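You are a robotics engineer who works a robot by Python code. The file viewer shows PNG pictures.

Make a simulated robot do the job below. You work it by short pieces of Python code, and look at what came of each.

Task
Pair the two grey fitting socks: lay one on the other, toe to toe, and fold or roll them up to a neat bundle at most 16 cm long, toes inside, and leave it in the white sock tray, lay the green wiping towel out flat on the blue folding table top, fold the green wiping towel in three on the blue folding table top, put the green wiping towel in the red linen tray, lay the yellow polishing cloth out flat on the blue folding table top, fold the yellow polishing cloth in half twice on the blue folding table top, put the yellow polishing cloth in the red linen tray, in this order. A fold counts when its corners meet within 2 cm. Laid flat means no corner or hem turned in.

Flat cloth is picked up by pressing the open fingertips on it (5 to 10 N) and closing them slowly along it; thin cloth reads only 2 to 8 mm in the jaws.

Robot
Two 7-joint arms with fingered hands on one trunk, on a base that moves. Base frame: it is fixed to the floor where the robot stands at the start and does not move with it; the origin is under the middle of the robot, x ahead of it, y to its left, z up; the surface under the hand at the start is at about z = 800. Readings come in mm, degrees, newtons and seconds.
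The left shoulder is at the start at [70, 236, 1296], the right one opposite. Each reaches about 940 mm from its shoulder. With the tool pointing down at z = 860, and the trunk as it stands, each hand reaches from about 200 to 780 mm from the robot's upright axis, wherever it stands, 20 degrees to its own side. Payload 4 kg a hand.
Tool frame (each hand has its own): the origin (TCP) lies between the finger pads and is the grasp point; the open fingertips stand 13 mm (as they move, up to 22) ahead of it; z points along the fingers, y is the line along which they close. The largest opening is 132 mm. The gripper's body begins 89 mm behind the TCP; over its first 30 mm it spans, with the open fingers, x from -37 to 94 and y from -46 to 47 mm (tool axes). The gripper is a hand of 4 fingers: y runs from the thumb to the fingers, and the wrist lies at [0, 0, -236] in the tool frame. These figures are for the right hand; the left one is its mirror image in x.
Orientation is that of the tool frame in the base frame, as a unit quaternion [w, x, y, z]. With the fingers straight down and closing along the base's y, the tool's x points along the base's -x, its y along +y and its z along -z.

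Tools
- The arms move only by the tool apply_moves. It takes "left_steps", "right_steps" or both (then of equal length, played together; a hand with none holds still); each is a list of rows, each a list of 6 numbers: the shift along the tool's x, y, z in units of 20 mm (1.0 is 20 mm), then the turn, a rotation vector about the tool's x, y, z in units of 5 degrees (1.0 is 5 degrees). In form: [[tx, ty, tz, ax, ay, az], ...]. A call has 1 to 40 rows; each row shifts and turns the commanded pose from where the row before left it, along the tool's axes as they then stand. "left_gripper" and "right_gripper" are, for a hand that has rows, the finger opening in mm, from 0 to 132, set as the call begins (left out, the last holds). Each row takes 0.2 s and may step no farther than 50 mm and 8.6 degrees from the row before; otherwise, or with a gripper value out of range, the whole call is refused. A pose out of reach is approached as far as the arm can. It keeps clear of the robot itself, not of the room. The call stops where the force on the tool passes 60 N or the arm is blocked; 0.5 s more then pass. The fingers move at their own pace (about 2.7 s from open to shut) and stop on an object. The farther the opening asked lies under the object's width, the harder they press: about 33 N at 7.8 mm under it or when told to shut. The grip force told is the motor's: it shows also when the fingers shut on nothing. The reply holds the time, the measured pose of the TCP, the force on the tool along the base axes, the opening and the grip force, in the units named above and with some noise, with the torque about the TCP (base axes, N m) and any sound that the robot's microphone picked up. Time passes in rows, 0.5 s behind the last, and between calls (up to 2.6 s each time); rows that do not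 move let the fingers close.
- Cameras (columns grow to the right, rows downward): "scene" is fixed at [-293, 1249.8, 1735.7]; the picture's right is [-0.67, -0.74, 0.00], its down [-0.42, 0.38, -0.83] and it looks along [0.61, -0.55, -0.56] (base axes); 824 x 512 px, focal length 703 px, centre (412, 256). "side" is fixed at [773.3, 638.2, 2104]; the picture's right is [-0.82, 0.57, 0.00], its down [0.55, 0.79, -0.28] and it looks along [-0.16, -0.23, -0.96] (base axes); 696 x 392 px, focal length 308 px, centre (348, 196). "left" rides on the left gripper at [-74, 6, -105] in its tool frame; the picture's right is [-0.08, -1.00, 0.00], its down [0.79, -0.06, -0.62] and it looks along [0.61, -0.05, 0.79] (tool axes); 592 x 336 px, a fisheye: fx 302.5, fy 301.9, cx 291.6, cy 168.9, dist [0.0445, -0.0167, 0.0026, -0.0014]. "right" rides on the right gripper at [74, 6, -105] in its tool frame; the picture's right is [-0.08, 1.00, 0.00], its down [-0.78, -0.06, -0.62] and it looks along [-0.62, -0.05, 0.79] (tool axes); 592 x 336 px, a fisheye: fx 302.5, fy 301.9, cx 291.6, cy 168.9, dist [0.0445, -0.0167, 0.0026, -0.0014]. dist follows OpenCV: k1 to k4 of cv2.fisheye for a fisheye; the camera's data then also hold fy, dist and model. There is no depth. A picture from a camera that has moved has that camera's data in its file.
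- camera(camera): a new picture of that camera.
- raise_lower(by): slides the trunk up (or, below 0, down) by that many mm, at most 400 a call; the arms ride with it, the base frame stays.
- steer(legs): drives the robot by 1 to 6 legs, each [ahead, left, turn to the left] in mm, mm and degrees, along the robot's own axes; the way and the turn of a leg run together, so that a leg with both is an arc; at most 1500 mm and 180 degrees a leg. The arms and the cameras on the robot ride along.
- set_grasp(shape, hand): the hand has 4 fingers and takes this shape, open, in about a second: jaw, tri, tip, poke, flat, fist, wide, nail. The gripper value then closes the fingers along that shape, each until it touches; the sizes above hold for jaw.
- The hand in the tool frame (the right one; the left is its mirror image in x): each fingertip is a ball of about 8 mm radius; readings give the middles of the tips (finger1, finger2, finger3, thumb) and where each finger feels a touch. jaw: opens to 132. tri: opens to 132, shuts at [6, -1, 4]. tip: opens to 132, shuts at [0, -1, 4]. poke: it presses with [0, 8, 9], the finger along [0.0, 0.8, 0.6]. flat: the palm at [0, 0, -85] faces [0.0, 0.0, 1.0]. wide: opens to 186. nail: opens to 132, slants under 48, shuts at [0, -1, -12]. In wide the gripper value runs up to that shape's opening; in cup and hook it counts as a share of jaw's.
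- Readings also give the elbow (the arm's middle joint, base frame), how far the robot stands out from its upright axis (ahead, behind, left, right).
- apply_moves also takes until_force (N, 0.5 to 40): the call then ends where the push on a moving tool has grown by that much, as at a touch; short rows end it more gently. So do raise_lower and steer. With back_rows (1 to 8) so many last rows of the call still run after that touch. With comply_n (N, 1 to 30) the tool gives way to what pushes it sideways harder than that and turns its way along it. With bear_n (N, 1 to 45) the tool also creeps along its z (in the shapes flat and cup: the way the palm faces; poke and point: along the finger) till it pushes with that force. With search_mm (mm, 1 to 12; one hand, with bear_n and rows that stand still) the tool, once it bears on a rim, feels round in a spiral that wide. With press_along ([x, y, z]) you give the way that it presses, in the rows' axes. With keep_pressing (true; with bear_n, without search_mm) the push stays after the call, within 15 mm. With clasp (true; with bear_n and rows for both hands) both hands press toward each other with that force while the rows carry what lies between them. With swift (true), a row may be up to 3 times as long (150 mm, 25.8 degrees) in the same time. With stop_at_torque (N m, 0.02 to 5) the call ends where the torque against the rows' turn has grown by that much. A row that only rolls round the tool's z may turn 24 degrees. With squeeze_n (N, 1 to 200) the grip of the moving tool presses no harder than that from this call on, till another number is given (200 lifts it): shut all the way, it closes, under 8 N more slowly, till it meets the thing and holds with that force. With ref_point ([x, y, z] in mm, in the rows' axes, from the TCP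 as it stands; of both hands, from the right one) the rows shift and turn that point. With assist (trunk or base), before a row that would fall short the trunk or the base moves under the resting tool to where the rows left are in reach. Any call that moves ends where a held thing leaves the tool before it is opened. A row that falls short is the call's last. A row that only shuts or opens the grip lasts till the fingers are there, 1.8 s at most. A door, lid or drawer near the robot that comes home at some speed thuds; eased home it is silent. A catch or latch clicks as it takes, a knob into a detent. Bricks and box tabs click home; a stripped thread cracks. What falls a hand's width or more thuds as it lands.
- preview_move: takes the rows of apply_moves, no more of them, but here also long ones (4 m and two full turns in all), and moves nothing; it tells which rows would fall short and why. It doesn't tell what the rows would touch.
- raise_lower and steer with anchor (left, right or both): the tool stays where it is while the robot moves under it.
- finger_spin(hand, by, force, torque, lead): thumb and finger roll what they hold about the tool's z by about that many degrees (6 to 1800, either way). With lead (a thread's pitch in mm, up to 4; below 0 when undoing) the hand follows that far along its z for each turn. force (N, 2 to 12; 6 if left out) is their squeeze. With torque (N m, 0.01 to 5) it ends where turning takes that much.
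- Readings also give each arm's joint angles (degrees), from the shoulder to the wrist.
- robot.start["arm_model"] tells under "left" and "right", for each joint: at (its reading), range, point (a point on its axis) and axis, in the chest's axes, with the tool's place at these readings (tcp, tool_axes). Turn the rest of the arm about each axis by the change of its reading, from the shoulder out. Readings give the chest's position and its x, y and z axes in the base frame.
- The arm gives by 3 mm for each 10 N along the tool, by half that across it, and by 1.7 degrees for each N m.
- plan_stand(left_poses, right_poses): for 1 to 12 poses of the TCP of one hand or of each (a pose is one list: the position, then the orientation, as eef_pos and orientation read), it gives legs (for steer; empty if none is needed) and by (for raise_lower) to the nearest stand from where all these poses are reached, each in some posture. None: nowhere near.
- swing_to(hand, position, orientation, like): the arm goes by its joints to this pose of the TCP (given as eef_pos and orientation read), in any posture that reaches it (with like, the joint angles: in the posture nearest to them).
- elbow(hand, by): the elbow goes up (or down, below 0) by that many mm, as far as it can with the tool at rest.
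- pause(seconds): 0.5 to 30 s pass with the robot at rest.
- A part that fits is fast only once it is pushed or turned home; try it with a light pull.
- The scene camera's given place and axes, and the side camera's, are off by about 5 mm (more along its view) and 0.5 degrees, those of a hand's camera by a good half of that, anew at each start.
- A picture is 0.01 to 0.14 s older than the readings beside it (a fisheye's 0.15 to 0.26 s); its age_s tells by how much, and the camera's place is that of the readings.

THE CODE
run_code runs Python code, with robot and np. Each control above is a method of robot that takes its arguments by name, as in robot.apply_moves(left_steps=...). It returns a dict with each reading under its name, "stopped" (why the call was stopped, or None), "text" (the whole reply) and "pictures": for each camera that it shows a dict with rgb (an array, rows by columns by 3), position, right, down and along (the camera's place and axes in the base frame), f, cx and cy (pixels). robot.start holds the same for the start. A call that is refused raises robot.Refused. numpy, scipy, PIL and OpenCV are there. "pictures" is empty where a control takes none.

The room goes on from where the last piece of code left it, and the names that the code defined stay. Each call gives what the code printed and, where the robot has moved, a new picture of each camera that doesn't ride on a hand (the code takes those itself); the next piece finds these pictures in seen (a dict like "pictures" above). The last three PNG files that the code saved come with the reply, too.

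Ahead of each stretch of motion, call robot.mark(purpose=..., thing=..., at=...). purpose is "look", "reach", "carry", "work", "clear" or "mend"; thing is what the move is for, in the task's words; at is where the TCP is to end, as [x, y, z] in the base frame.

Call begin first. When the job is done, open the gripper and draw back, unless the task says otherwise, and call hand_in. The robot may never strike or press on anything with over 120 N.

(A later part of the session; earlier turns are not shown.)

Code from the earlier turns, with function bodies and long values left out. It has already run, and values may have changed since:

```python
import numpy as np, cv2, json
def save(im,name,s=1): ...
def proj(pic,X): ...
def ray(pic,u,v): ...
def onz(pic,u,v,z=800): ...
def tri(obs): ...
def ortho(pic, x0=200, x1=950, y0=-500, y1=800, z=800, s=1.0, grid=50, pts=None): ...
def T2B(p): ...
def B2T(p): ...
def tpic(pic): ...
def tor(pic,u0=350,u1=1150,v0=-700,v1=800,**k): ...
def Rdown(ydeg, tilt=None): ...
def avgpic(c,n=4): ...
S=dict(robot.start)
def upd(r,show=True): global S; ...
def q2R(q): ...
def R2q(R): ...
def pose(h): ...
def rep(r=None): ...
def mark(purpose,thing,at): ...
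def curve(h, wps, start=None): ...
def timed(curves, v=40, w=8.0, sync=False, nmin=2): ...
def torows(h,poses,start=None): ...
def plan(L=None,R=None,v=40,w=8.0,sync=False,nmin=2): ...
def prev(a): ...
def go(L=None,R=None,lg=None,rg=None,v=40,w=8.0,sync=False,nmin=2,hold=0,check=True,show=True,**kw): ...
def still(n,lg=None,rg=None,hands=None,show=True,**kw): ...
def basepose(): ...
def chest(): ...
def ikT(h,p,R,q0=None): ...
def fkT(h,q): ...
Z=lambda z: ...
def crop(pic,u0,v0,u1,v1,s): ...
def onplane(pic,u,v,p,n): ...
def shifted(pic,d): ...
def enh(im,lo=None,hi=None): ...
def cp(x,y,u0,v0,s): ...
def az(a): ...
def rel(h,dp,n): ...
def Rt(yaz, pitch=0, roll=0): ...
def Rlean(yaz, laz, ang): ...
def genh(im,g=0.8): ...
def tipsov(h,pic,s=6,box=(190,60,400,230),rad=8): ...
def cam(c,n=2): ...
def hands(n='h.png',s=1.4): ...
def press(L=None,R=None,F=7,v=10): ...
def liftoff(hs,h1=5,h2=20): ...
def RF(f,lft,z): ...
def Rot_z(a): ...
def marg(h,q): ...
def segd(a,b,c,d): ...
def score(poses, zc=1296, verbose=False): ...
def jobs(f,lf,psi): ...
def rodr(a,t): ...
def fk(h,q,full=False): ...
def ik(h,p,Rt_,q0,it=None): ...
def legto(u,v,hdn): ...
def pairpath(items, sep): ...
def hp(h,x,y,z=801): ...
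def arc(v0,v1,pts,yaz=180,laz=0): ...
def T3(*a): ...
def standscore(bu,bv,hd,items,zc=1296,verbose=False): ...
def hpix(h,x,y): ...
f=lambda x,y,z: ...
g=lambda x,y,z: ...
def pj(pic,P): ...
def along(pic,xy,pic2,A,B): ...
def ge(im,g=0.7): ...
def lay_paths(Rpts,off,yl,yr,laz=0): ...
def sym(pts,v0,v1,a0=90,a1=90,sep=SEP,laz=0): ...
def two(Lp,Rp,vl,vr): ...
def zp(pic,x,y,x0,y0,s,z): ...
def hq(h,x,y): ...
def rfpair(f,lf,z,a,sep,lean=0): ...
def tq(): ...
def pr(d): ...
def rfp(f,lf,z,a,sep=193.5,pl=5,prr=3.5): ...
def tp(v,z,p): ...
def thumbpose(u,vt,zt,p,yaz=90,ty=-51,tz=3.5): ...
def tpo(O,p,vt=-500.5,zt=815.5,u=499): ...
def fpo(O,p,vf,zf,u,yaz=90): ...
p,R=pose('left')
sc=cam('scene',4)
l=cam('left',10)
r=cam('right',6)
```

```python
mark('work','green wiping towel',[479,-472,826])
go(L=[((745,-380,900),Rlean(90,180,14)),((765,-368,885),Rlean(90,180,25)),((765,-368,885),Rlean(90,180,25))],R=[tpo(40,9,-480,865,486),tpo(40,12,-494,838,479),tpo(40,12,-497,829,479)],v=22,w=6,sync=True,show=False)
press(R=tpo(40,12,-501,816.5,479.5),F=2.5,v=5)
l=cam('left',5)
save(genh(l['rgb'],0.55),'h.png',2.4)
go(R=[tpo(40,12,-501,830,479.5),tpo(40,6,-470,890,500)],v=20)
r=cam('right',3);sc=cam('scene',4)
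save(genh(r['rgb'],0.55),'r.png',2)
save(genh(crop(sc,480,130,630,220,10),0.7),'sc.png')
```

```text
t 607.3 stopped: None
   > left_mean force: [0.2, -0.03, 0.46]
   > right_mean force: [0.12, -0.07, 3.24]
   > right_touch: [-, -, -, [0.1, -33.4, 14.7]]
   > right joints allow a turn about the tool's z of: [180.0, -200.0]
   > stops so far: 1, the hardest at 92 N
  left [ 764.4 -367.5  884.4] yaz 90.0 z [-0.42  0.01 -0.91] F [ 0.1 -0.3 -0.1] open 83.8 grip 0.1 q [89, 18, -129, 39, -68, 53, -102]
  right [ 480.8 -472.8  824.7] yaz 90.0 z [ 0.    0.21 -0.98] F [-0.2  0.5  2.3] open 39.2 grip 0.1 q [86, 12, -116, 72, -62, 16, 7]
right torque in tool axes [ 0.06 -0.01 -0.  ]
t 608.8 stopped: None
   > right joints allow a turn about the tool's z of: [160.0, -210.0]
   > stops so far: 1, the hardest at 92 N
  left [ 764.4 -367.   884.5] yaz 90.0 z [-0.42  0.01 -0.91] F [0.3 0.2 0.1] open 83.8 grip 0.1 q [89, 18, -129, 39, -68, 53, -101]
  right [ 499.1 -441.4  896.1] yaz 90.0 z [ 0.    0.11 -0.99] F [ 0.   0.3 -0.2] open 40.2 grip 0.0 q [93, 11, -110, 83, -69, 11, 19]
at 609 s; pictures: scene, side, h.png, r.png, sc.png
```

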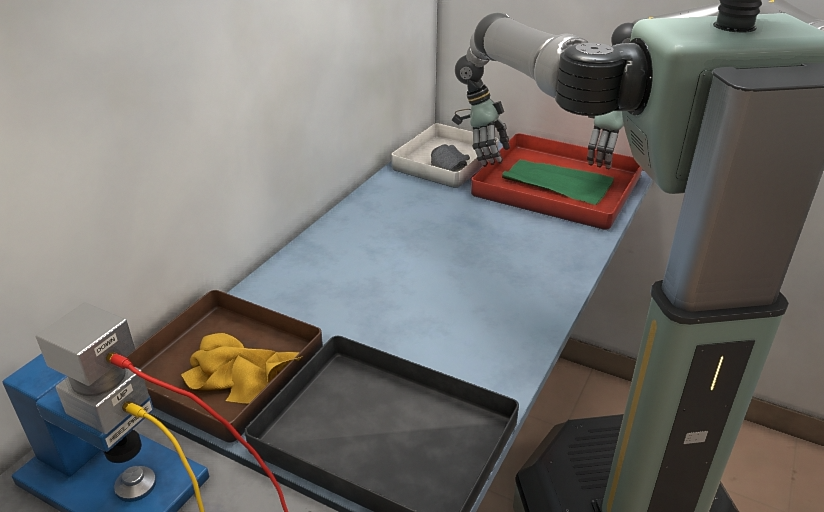

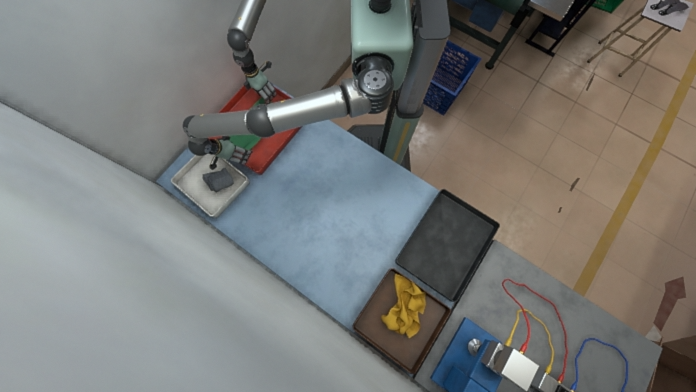

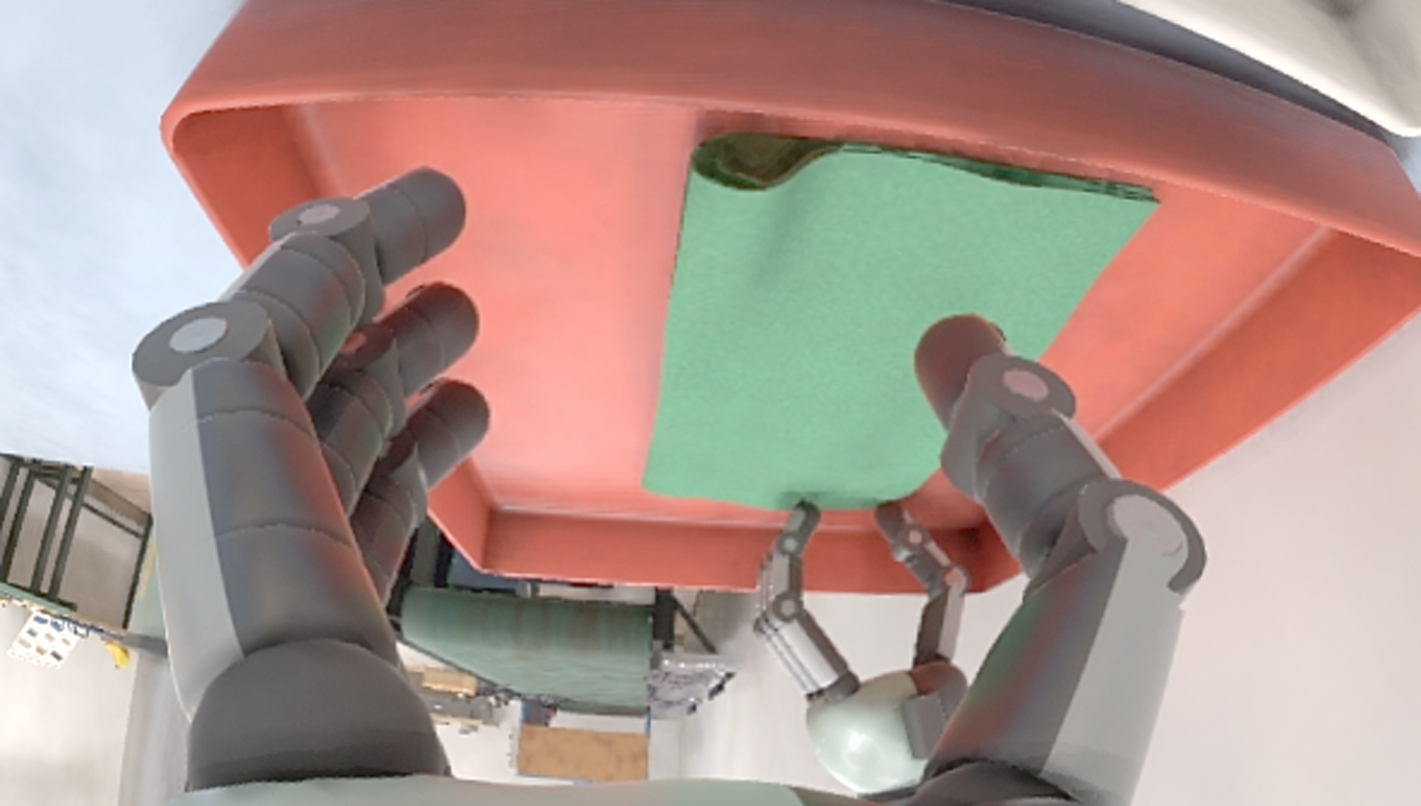

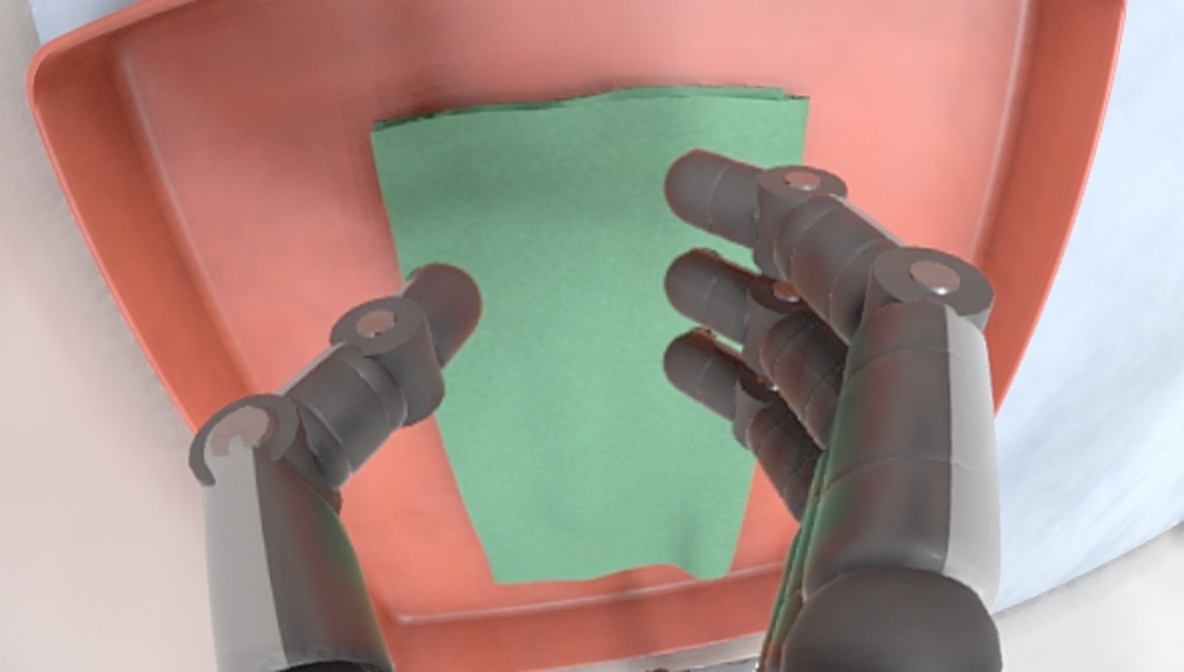

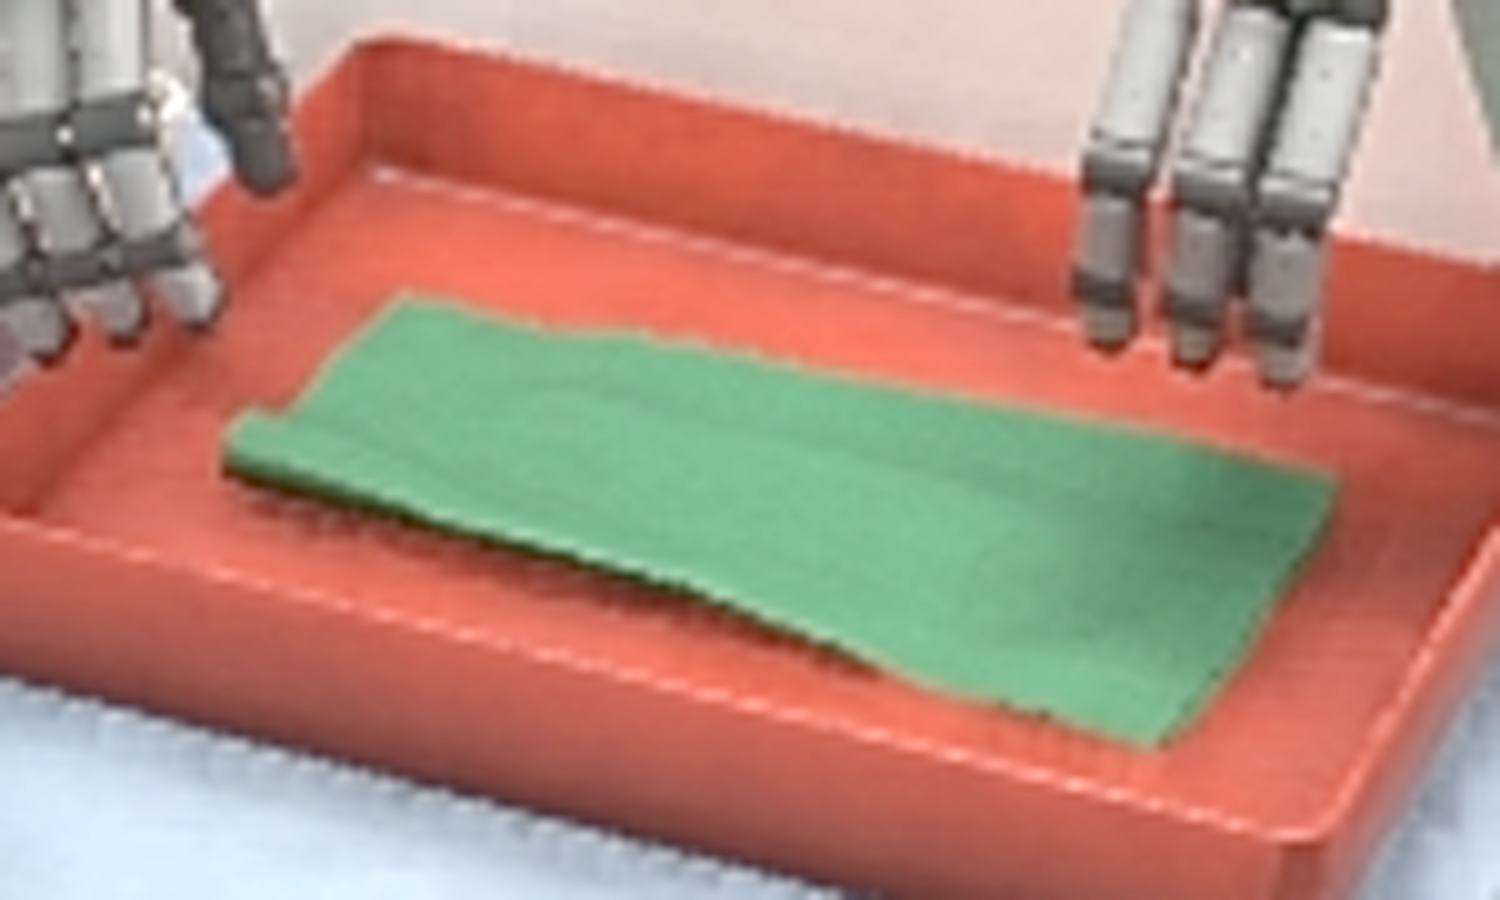

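```python
l=cam('left',12)
save(genh(crop(l,275,40,375,95,15),0.35),'lz.png')
save(genh(crop(r,170,40,260,85,15),0.45),'rz.png')
print(T3((r,371/2,133/2),(sc,)+cp(1338,480,480,130,10)),zp(r,373,124,0,0,2,805))
save(genh(crop(l,330,150,430,230,12),0.45),'lz2.png')
```

```text
[ 472.8 -494.3  824.2] [ 480.8 -498.5  805. ]
at 609 s; pictures: lz.png, rz.png, lz2.png
```

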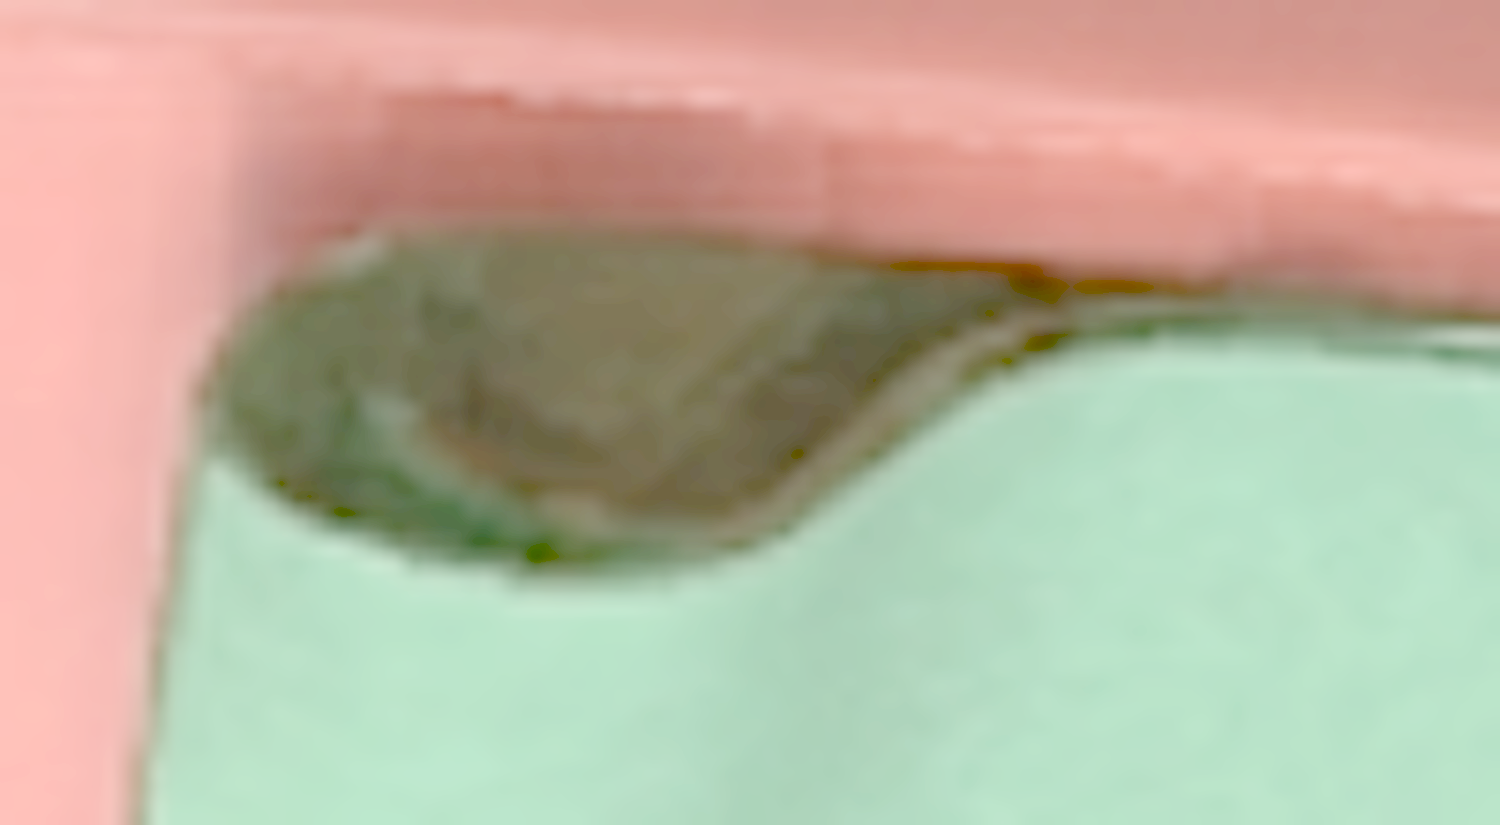

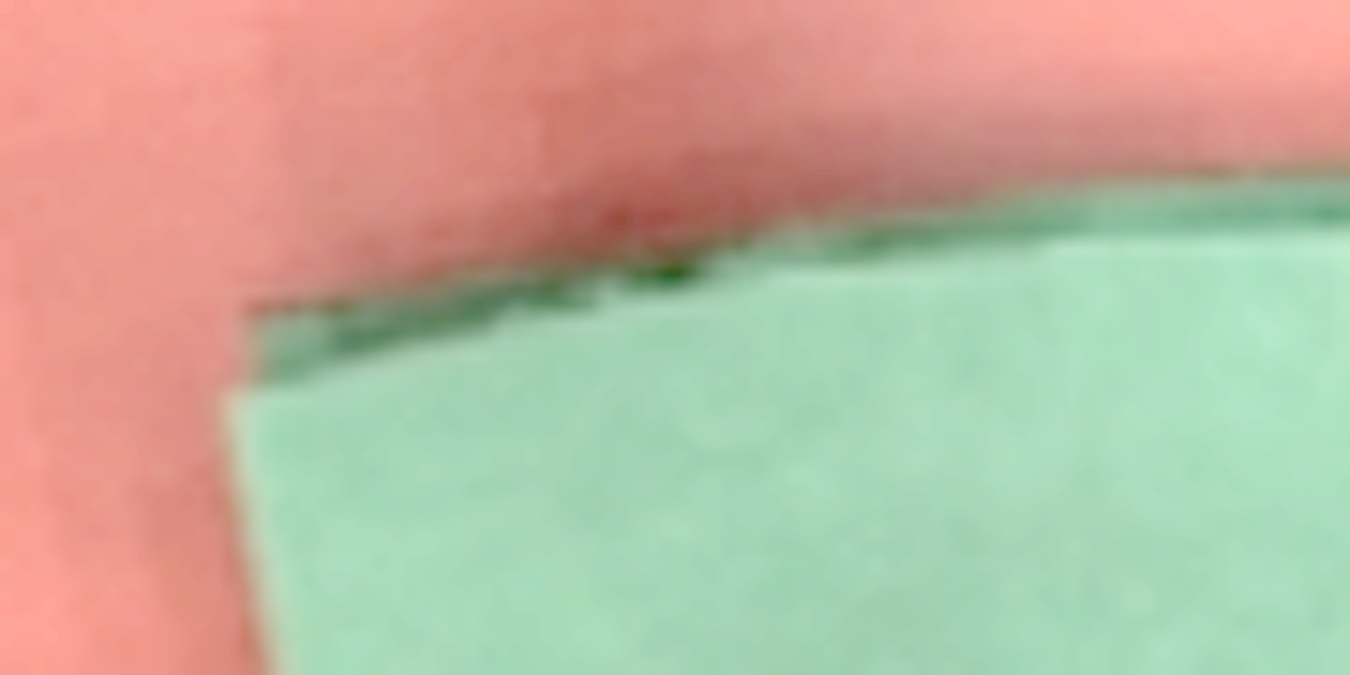

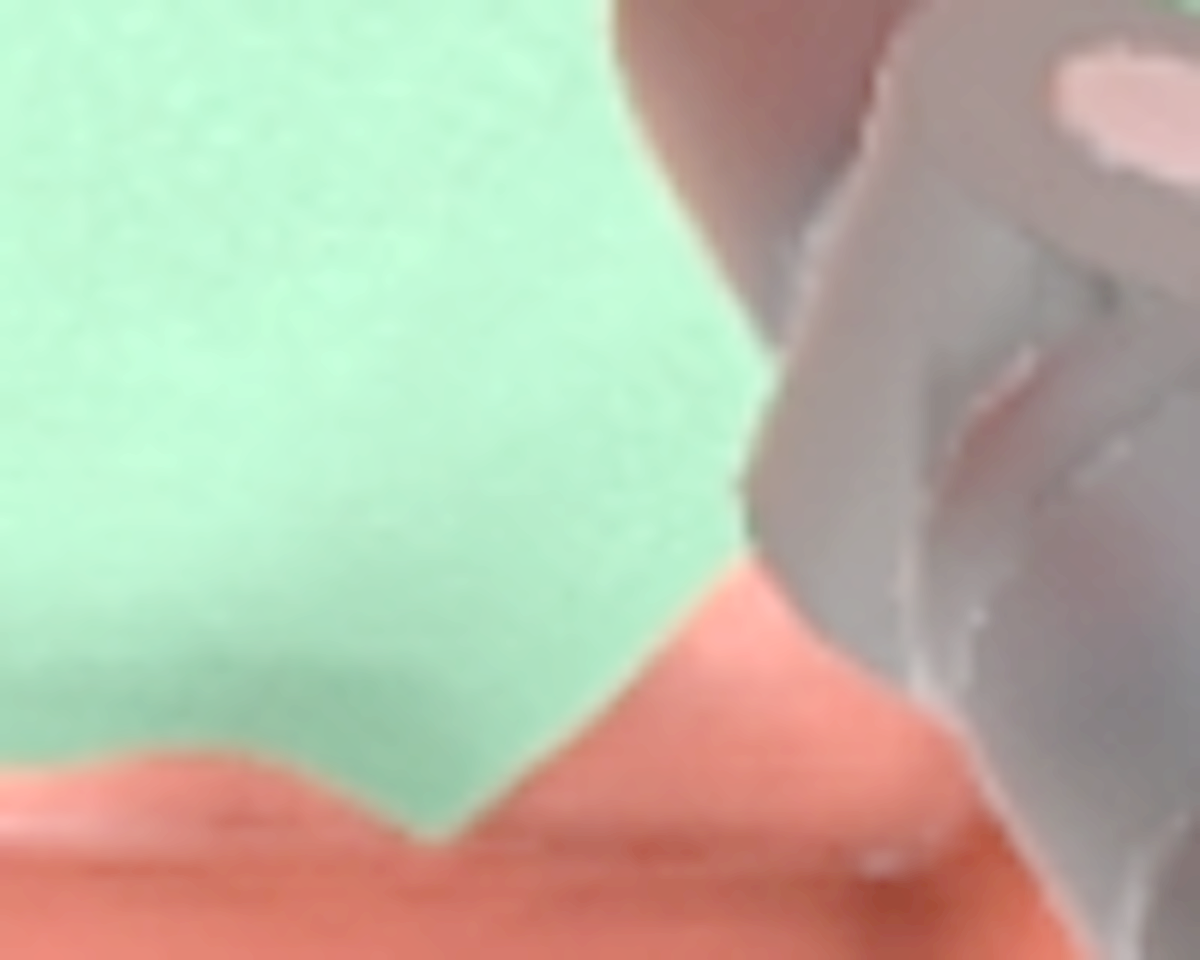

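```python
sc=cam('scene',10);sd=cam('side',12)
save(genh(crop(sc,165,315,315,420,10),0.85),'sc.png')
save(genh(crop(sd,365,262,445,348,13),0.8),'sd.png')
save(np.hstack([tor(sd,760,1040,430,730,s=2.8,z=815),tor(sc,760,1040,430,730,s=2.8,z=815)]),'o.png')
```

```text
at 609 s; pictures: sc.png, sd.png, o.png
```

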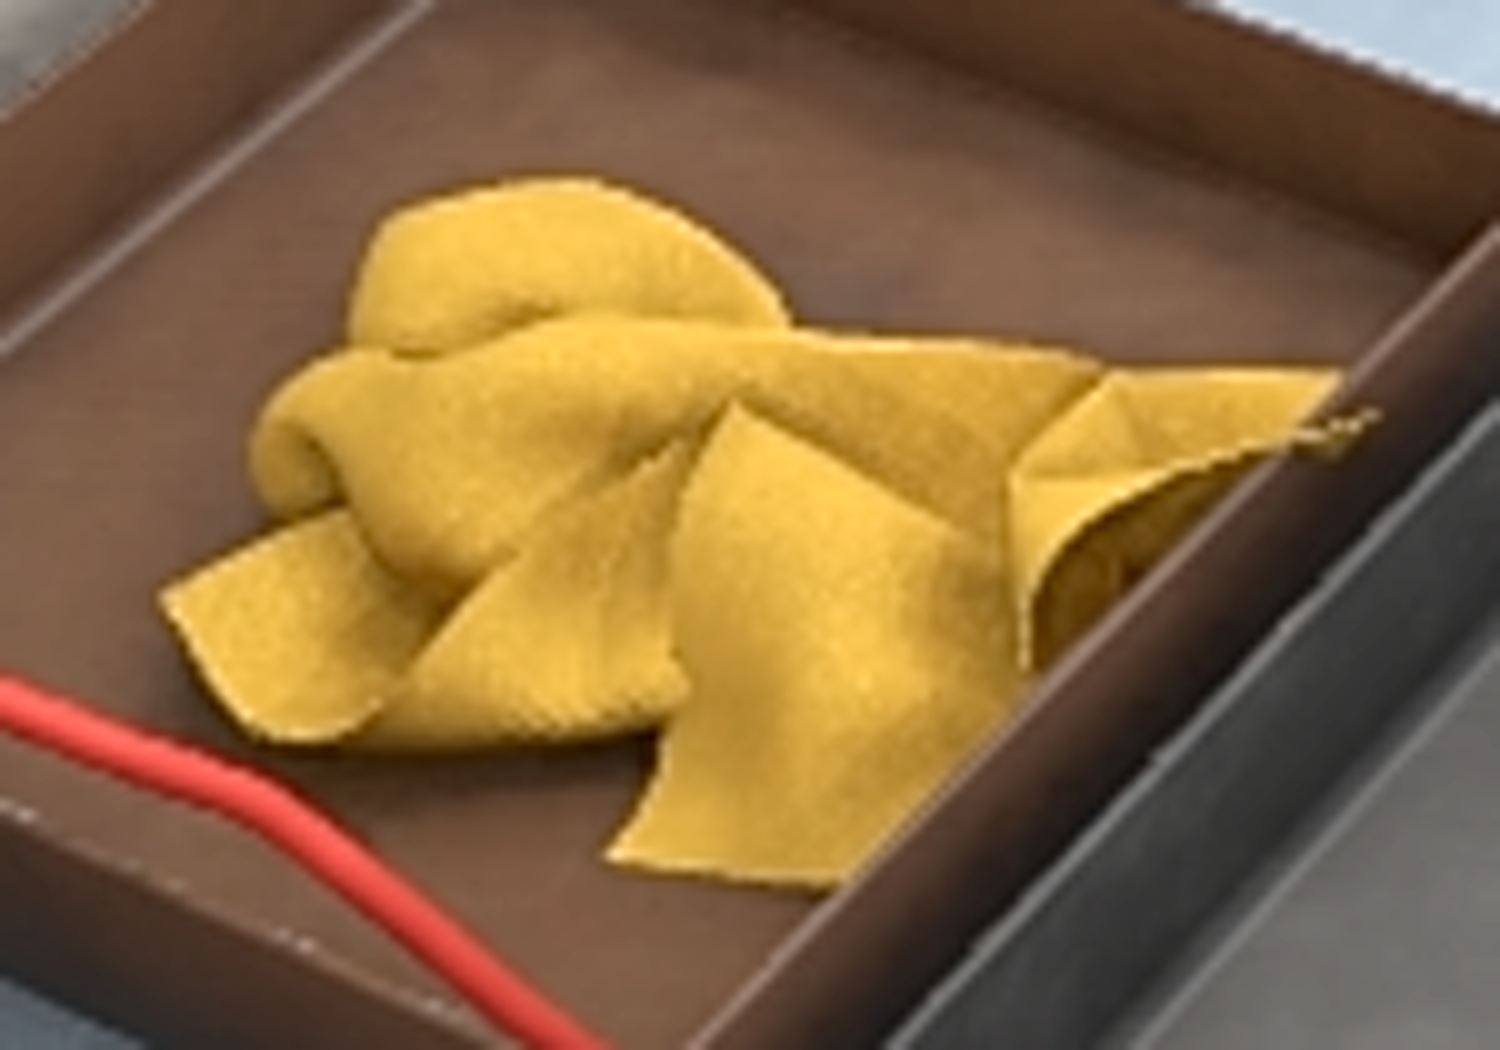

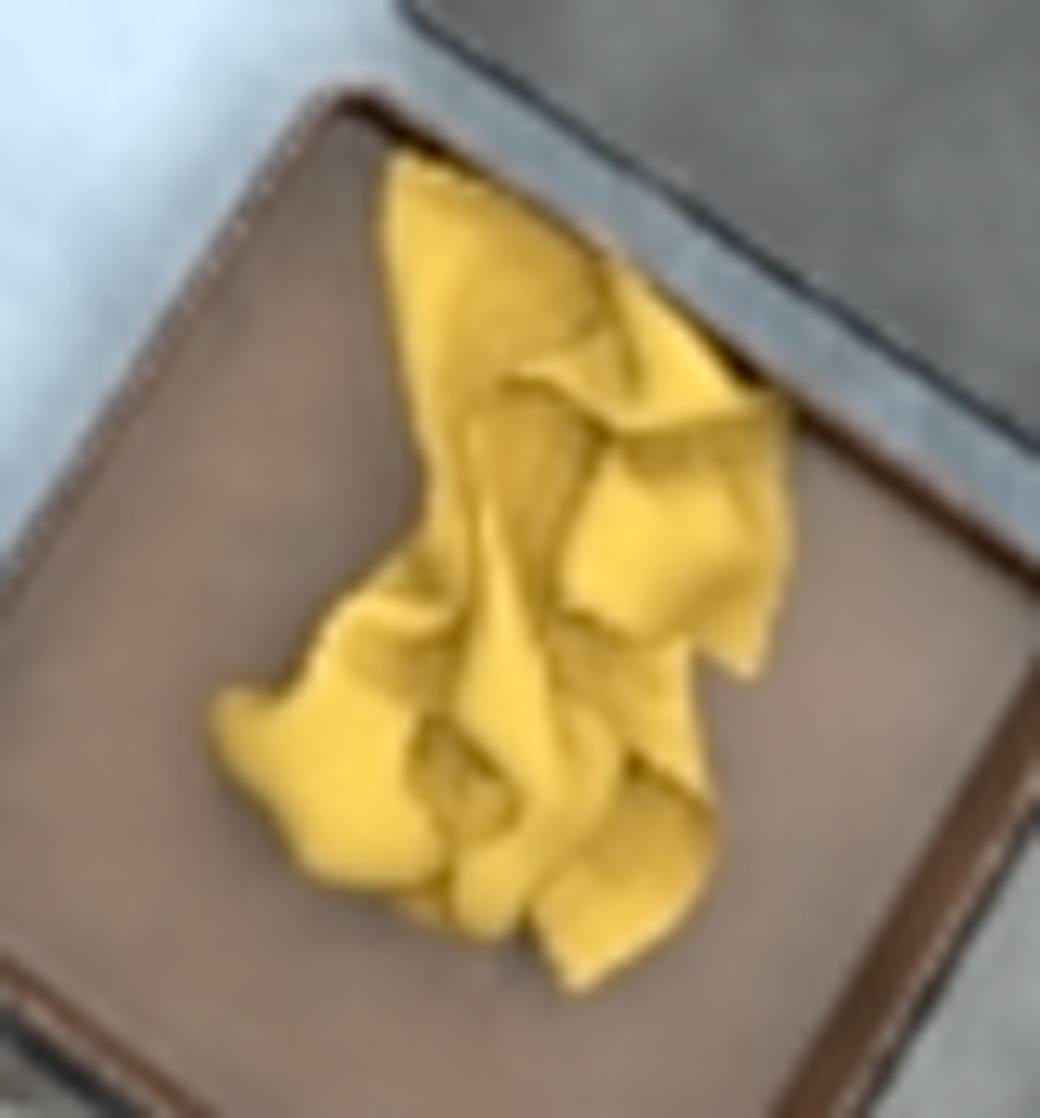

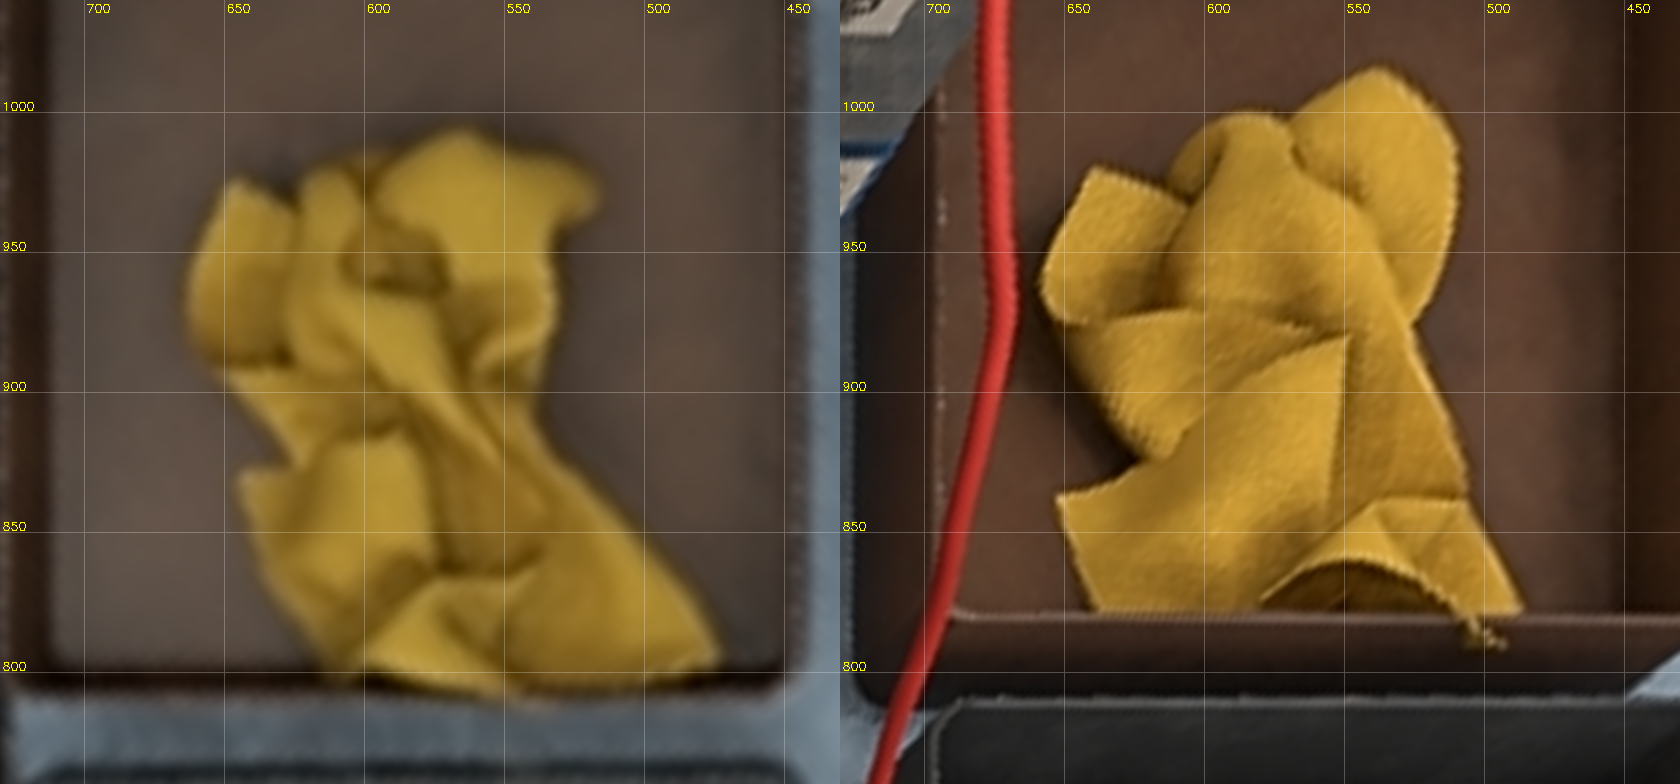

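```python
print([ (k,S[k]) for k in S if 'stands' in k or 'base' in k])
print('A',T3((sd,)+cp(578,992,365,262,13),(sc,)+cp(160,597,165,315,10)))
print('B',T3((sd,)+cp(752,680,365,262,13),(sc,)+cp(605,857,165,315,10)))
print('tip',T3((sd,)+cp(612,252,365,262,13),(sc,)+cp(1380,412,165,315,10)))
print('ridge',T3((sd,)+cp(565,605,365,262,13),(sc,)+cp(735,400,165,315,10)))
print('arch',T3((sd,)+cp(615,425,365,262,13),(sc,)+cp(1010,480,165,315,10)),T3((sd,)+cp(505,378,365,262,13),(sc,)+cp(1110,372,165,315,10)))
save(genh(crop(sc,440,330,824,512,4),0.5),'sc.png')
save(genh(crop(sd,320,80,560,300,5),0.6),'sd.png')
```

```text
[('stands out', [743.0, 288.0, 400.0, 349.0])]
A [974.2 646.  822.5]
B [870.4 646.9 805.9]
tip [787.8 532.  854.5]
ridge [887.6 579.7 854.8]
arch [835.7 566.4 846.7] [841.8 531.7 842.6]
at 609 s; pictures: sc.png, sd.png
```

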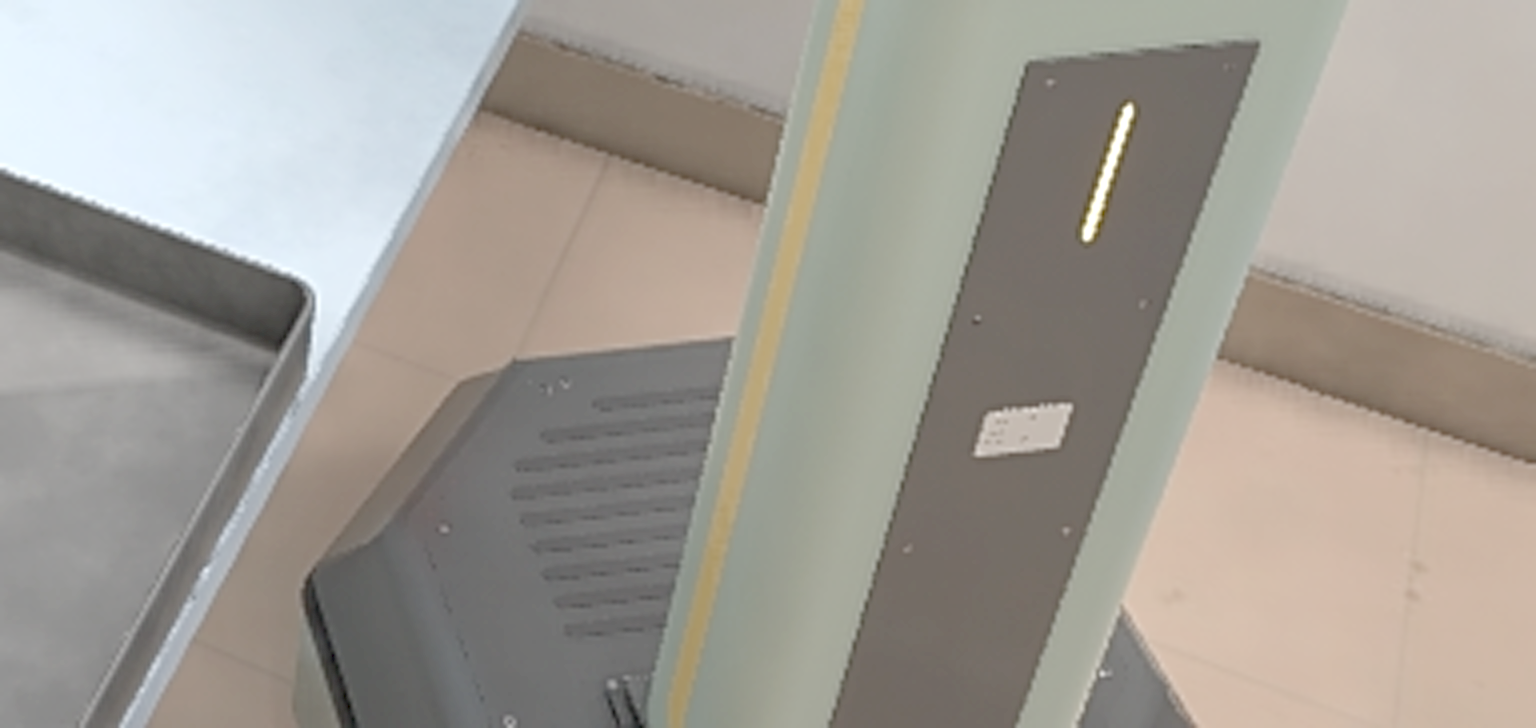

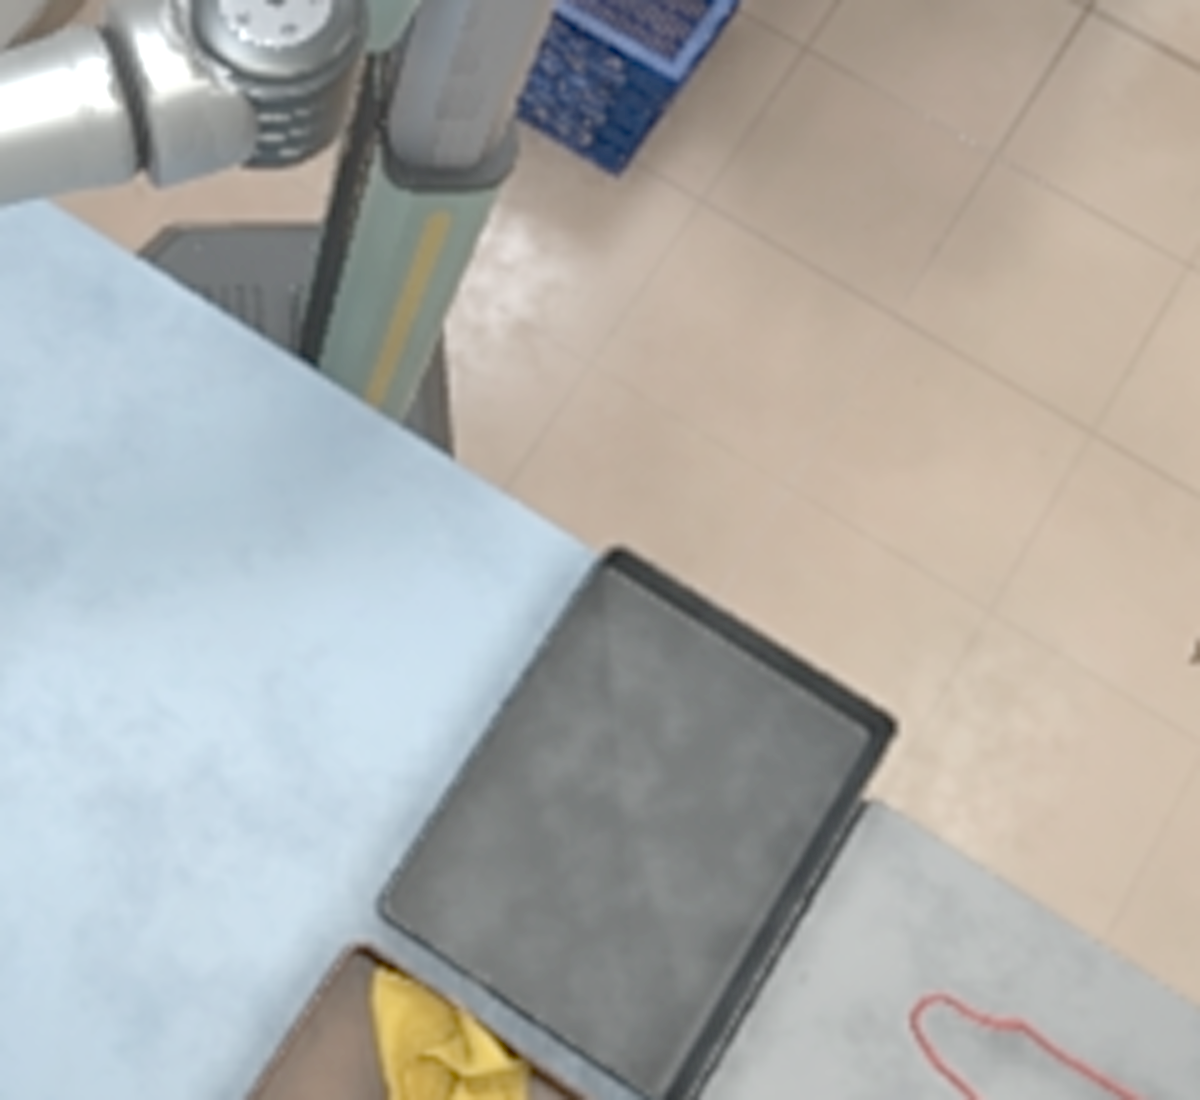

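```python
b,hd=basepose()
mark('reach','yellow polishing cloth',[725,590,990])
L=[((745,-345,940),Rlean(105,180,15)),(RF(560,235,985),Rdown(hd+205)),(RF(530,235,990),Rdown(hd+255))]
R=[((500,-430,940),Rdown(88)),(RF(520,-5,985),Rdown(hd+135)),(RF(520,10,990),Rdown(hd+130))]
go(L=L,R=R,lg=60,rg=60,v=35,w=8,sync=True,squeeze_n=11)
print(B2T(S['left_elbow']).round(),B2T(S['right_elbow']).round())
print(legto(198,355,0))
```

```text
t 613.2 stopped: None
   > left joints allow a turn about the tool's z of: [220.0, -130.0]
   > right joints allow a turn about the tool's z of: [130.0, -230.0]
   > stops so far: 1, the hardest at 92 N
  left [ 706.2 -294.1  992. ] yaz 201.2 z [-0.   -0.01 -1.  ] F [-0.1 -0.4 -0.2] open 59.8 grip 0.1 q [110, 41, -117, 104, -73, 12, 46]
  right [ 518.9 -418.   990.7] yaz 75.8 z [-0. -0. -1.] F [-0.4 -0.3 -0.4] open 59.7 grip 0.1 q [109, 5, -113, 90, -69, 18, 44]
[ 758.  -15. 1376.] [ 245. -471. 1392.]
[-173.03309854032423, 329.3695054930616, 53.8]
at 613 s; pictures: scene, side
```

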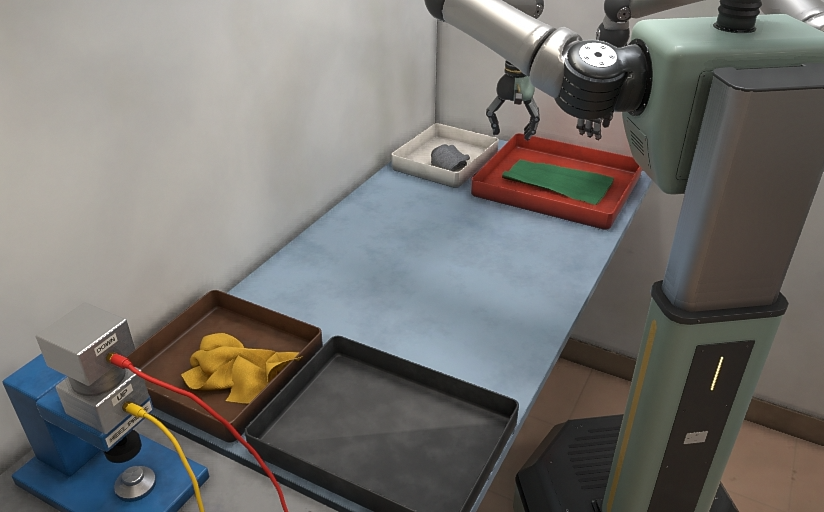

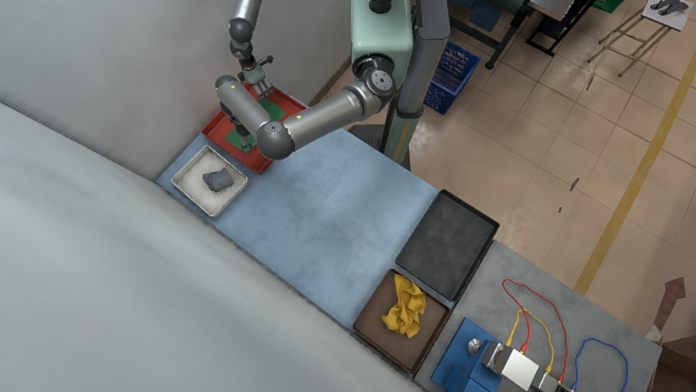

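```python
rep()
print(basepose())
import inspect
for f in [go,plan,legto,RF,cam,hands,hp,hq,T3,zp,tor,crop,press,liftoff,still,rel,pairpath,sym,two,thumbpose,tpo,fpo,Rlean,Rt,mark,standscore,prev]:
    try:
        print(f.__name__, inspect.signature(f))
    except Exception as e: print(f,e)
sc=cam('scene',3); sd=cam('side',3)
save(sc['rgb'],'sc',1.5); save(sd['rgb'],'sd',2)
```

```text
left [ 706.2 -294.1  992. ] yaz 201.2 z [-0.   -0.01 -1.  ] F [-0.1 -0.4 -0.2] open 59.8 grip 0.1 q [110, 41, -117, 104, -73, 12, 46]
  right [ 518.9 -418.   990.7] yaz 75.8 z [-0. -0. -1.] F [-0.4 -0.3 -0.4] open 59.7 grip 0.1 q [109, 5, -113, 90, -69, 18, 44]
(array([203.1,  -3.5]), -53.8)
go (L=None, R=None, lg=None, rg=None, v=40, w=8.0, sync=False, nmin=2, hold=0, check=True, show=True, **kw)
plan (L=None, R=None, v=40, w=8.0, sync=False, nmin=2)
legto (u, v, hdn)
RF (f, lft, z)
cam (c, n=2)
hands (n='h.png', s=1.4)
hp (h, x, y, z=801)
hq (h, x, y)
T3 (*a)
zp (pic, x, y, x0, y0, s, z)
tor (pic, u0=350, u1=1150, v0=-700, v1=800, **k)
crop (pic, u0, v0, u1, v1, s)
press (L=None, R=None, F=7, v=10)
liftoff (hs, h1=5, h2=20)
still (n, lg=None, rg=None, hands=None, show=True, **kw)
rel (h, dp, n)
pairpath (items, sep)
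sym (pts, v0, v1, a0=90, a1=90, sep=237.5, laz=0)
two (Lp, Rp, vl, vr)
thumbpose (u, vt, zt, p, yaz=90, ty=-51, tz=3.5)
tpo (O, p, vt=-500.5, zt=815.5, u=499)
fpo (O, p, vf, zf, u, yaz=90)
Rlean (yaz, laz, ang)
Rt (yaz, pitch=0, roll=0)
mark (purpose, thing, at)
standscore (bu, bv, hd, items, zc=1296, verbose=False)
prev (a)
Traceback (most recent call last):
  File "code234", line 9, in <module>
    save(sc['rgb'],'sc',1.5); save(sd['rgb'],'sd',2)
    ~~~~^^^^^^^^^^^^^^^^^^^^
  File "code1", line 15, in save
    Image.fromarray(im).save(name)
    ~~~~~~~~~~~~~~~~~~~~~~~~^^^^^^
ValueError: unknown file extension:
at 613 s; pictures: none, as the robot has not moved
```

```python
save(sc['rgb'],'sc.png',1.5); save(sd['rgb'],'sd.png',2)
```

```text
at 613 s; pictures: sc.png, sd.png
```

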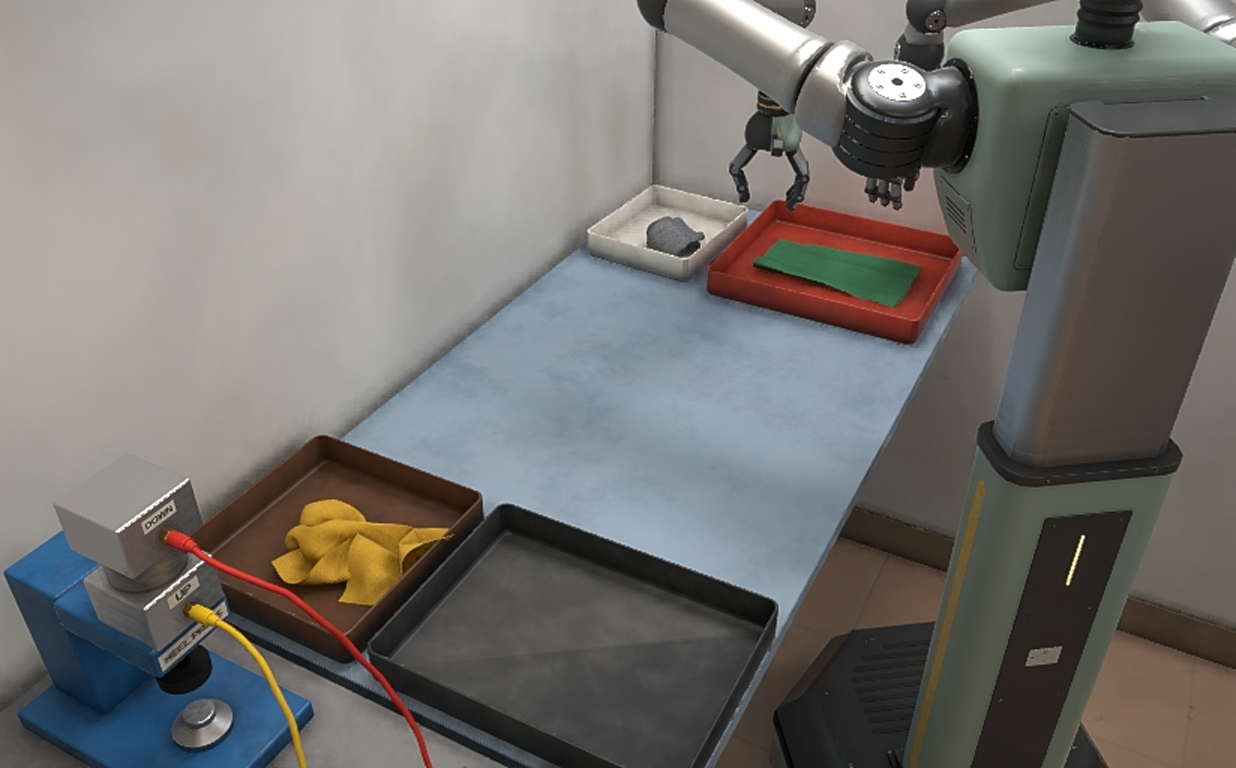

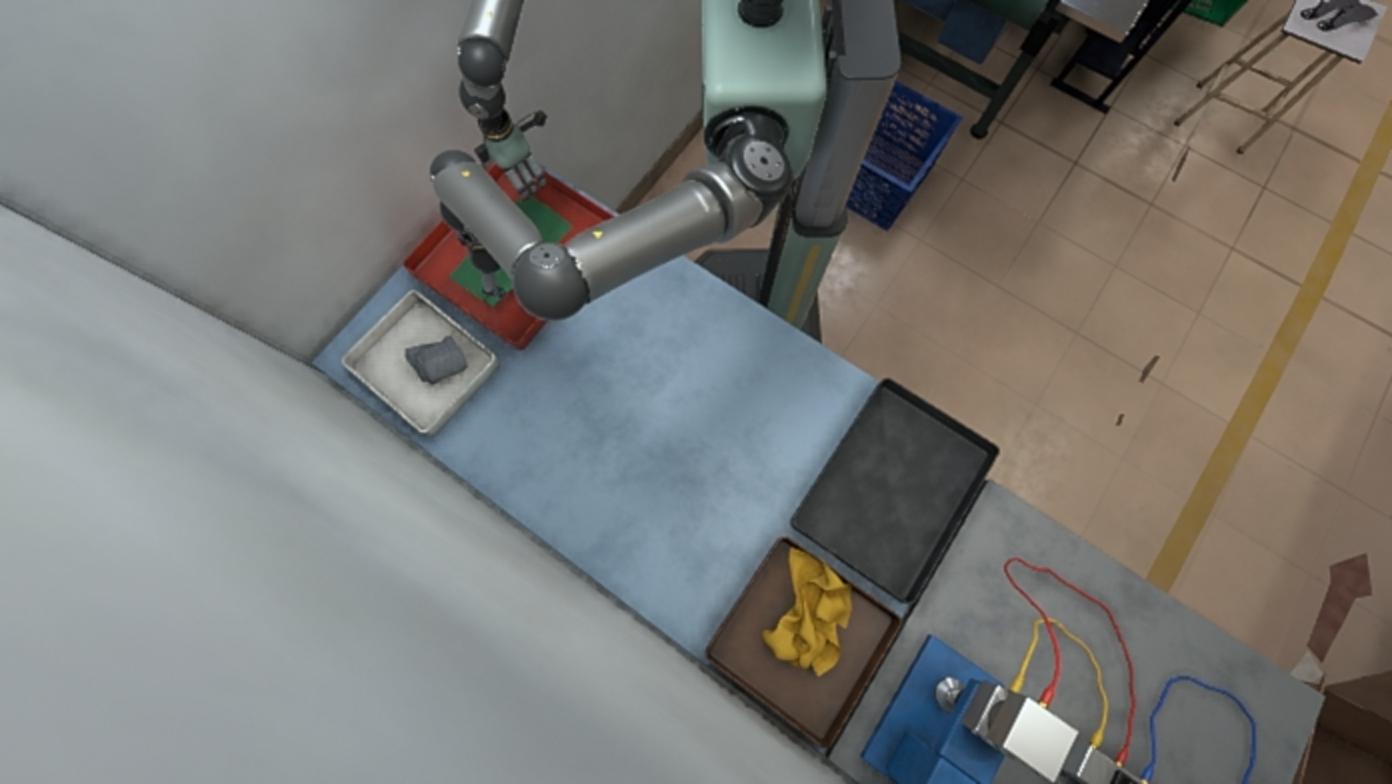

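```python
print(legto(198,355,0))
```

```text
[-173.03309854032423, 329.3695054930616, 53.8]
at 613 s; pictures: none, as the robot has not moved
```

```python
mark('reach','yellow polishing cloth',[728,590,992])
r=upd(robot.steer(legs=[legto(198,355,0)]))
print(basepose())
l,r=hands('h.png')
```

```text
t 616.6 stopped: None
   > stops so far: 1, the hardest at 92 N
  left [733.  587.5 990.3] yaz 254.6 z [ 0.   -0.01 -1.  ] F [-0.8  0.3 -0.3] open 59.8 grip 0.0 q [110, 41, -117, 104, -73, 12, 46]
  right [721.6 364.8 989.8] yaz 129.5 z [-0.   -0.01 -1.  ] F [-0.9 -0.3  0. ] open 59.7 grip 0.0 q [108, 5, -113, 90, -69, 18, 45]
(array([199.2, 358.2]), -0.8000000000000007)
at 617 s; pictures: scene, side, h.png
```

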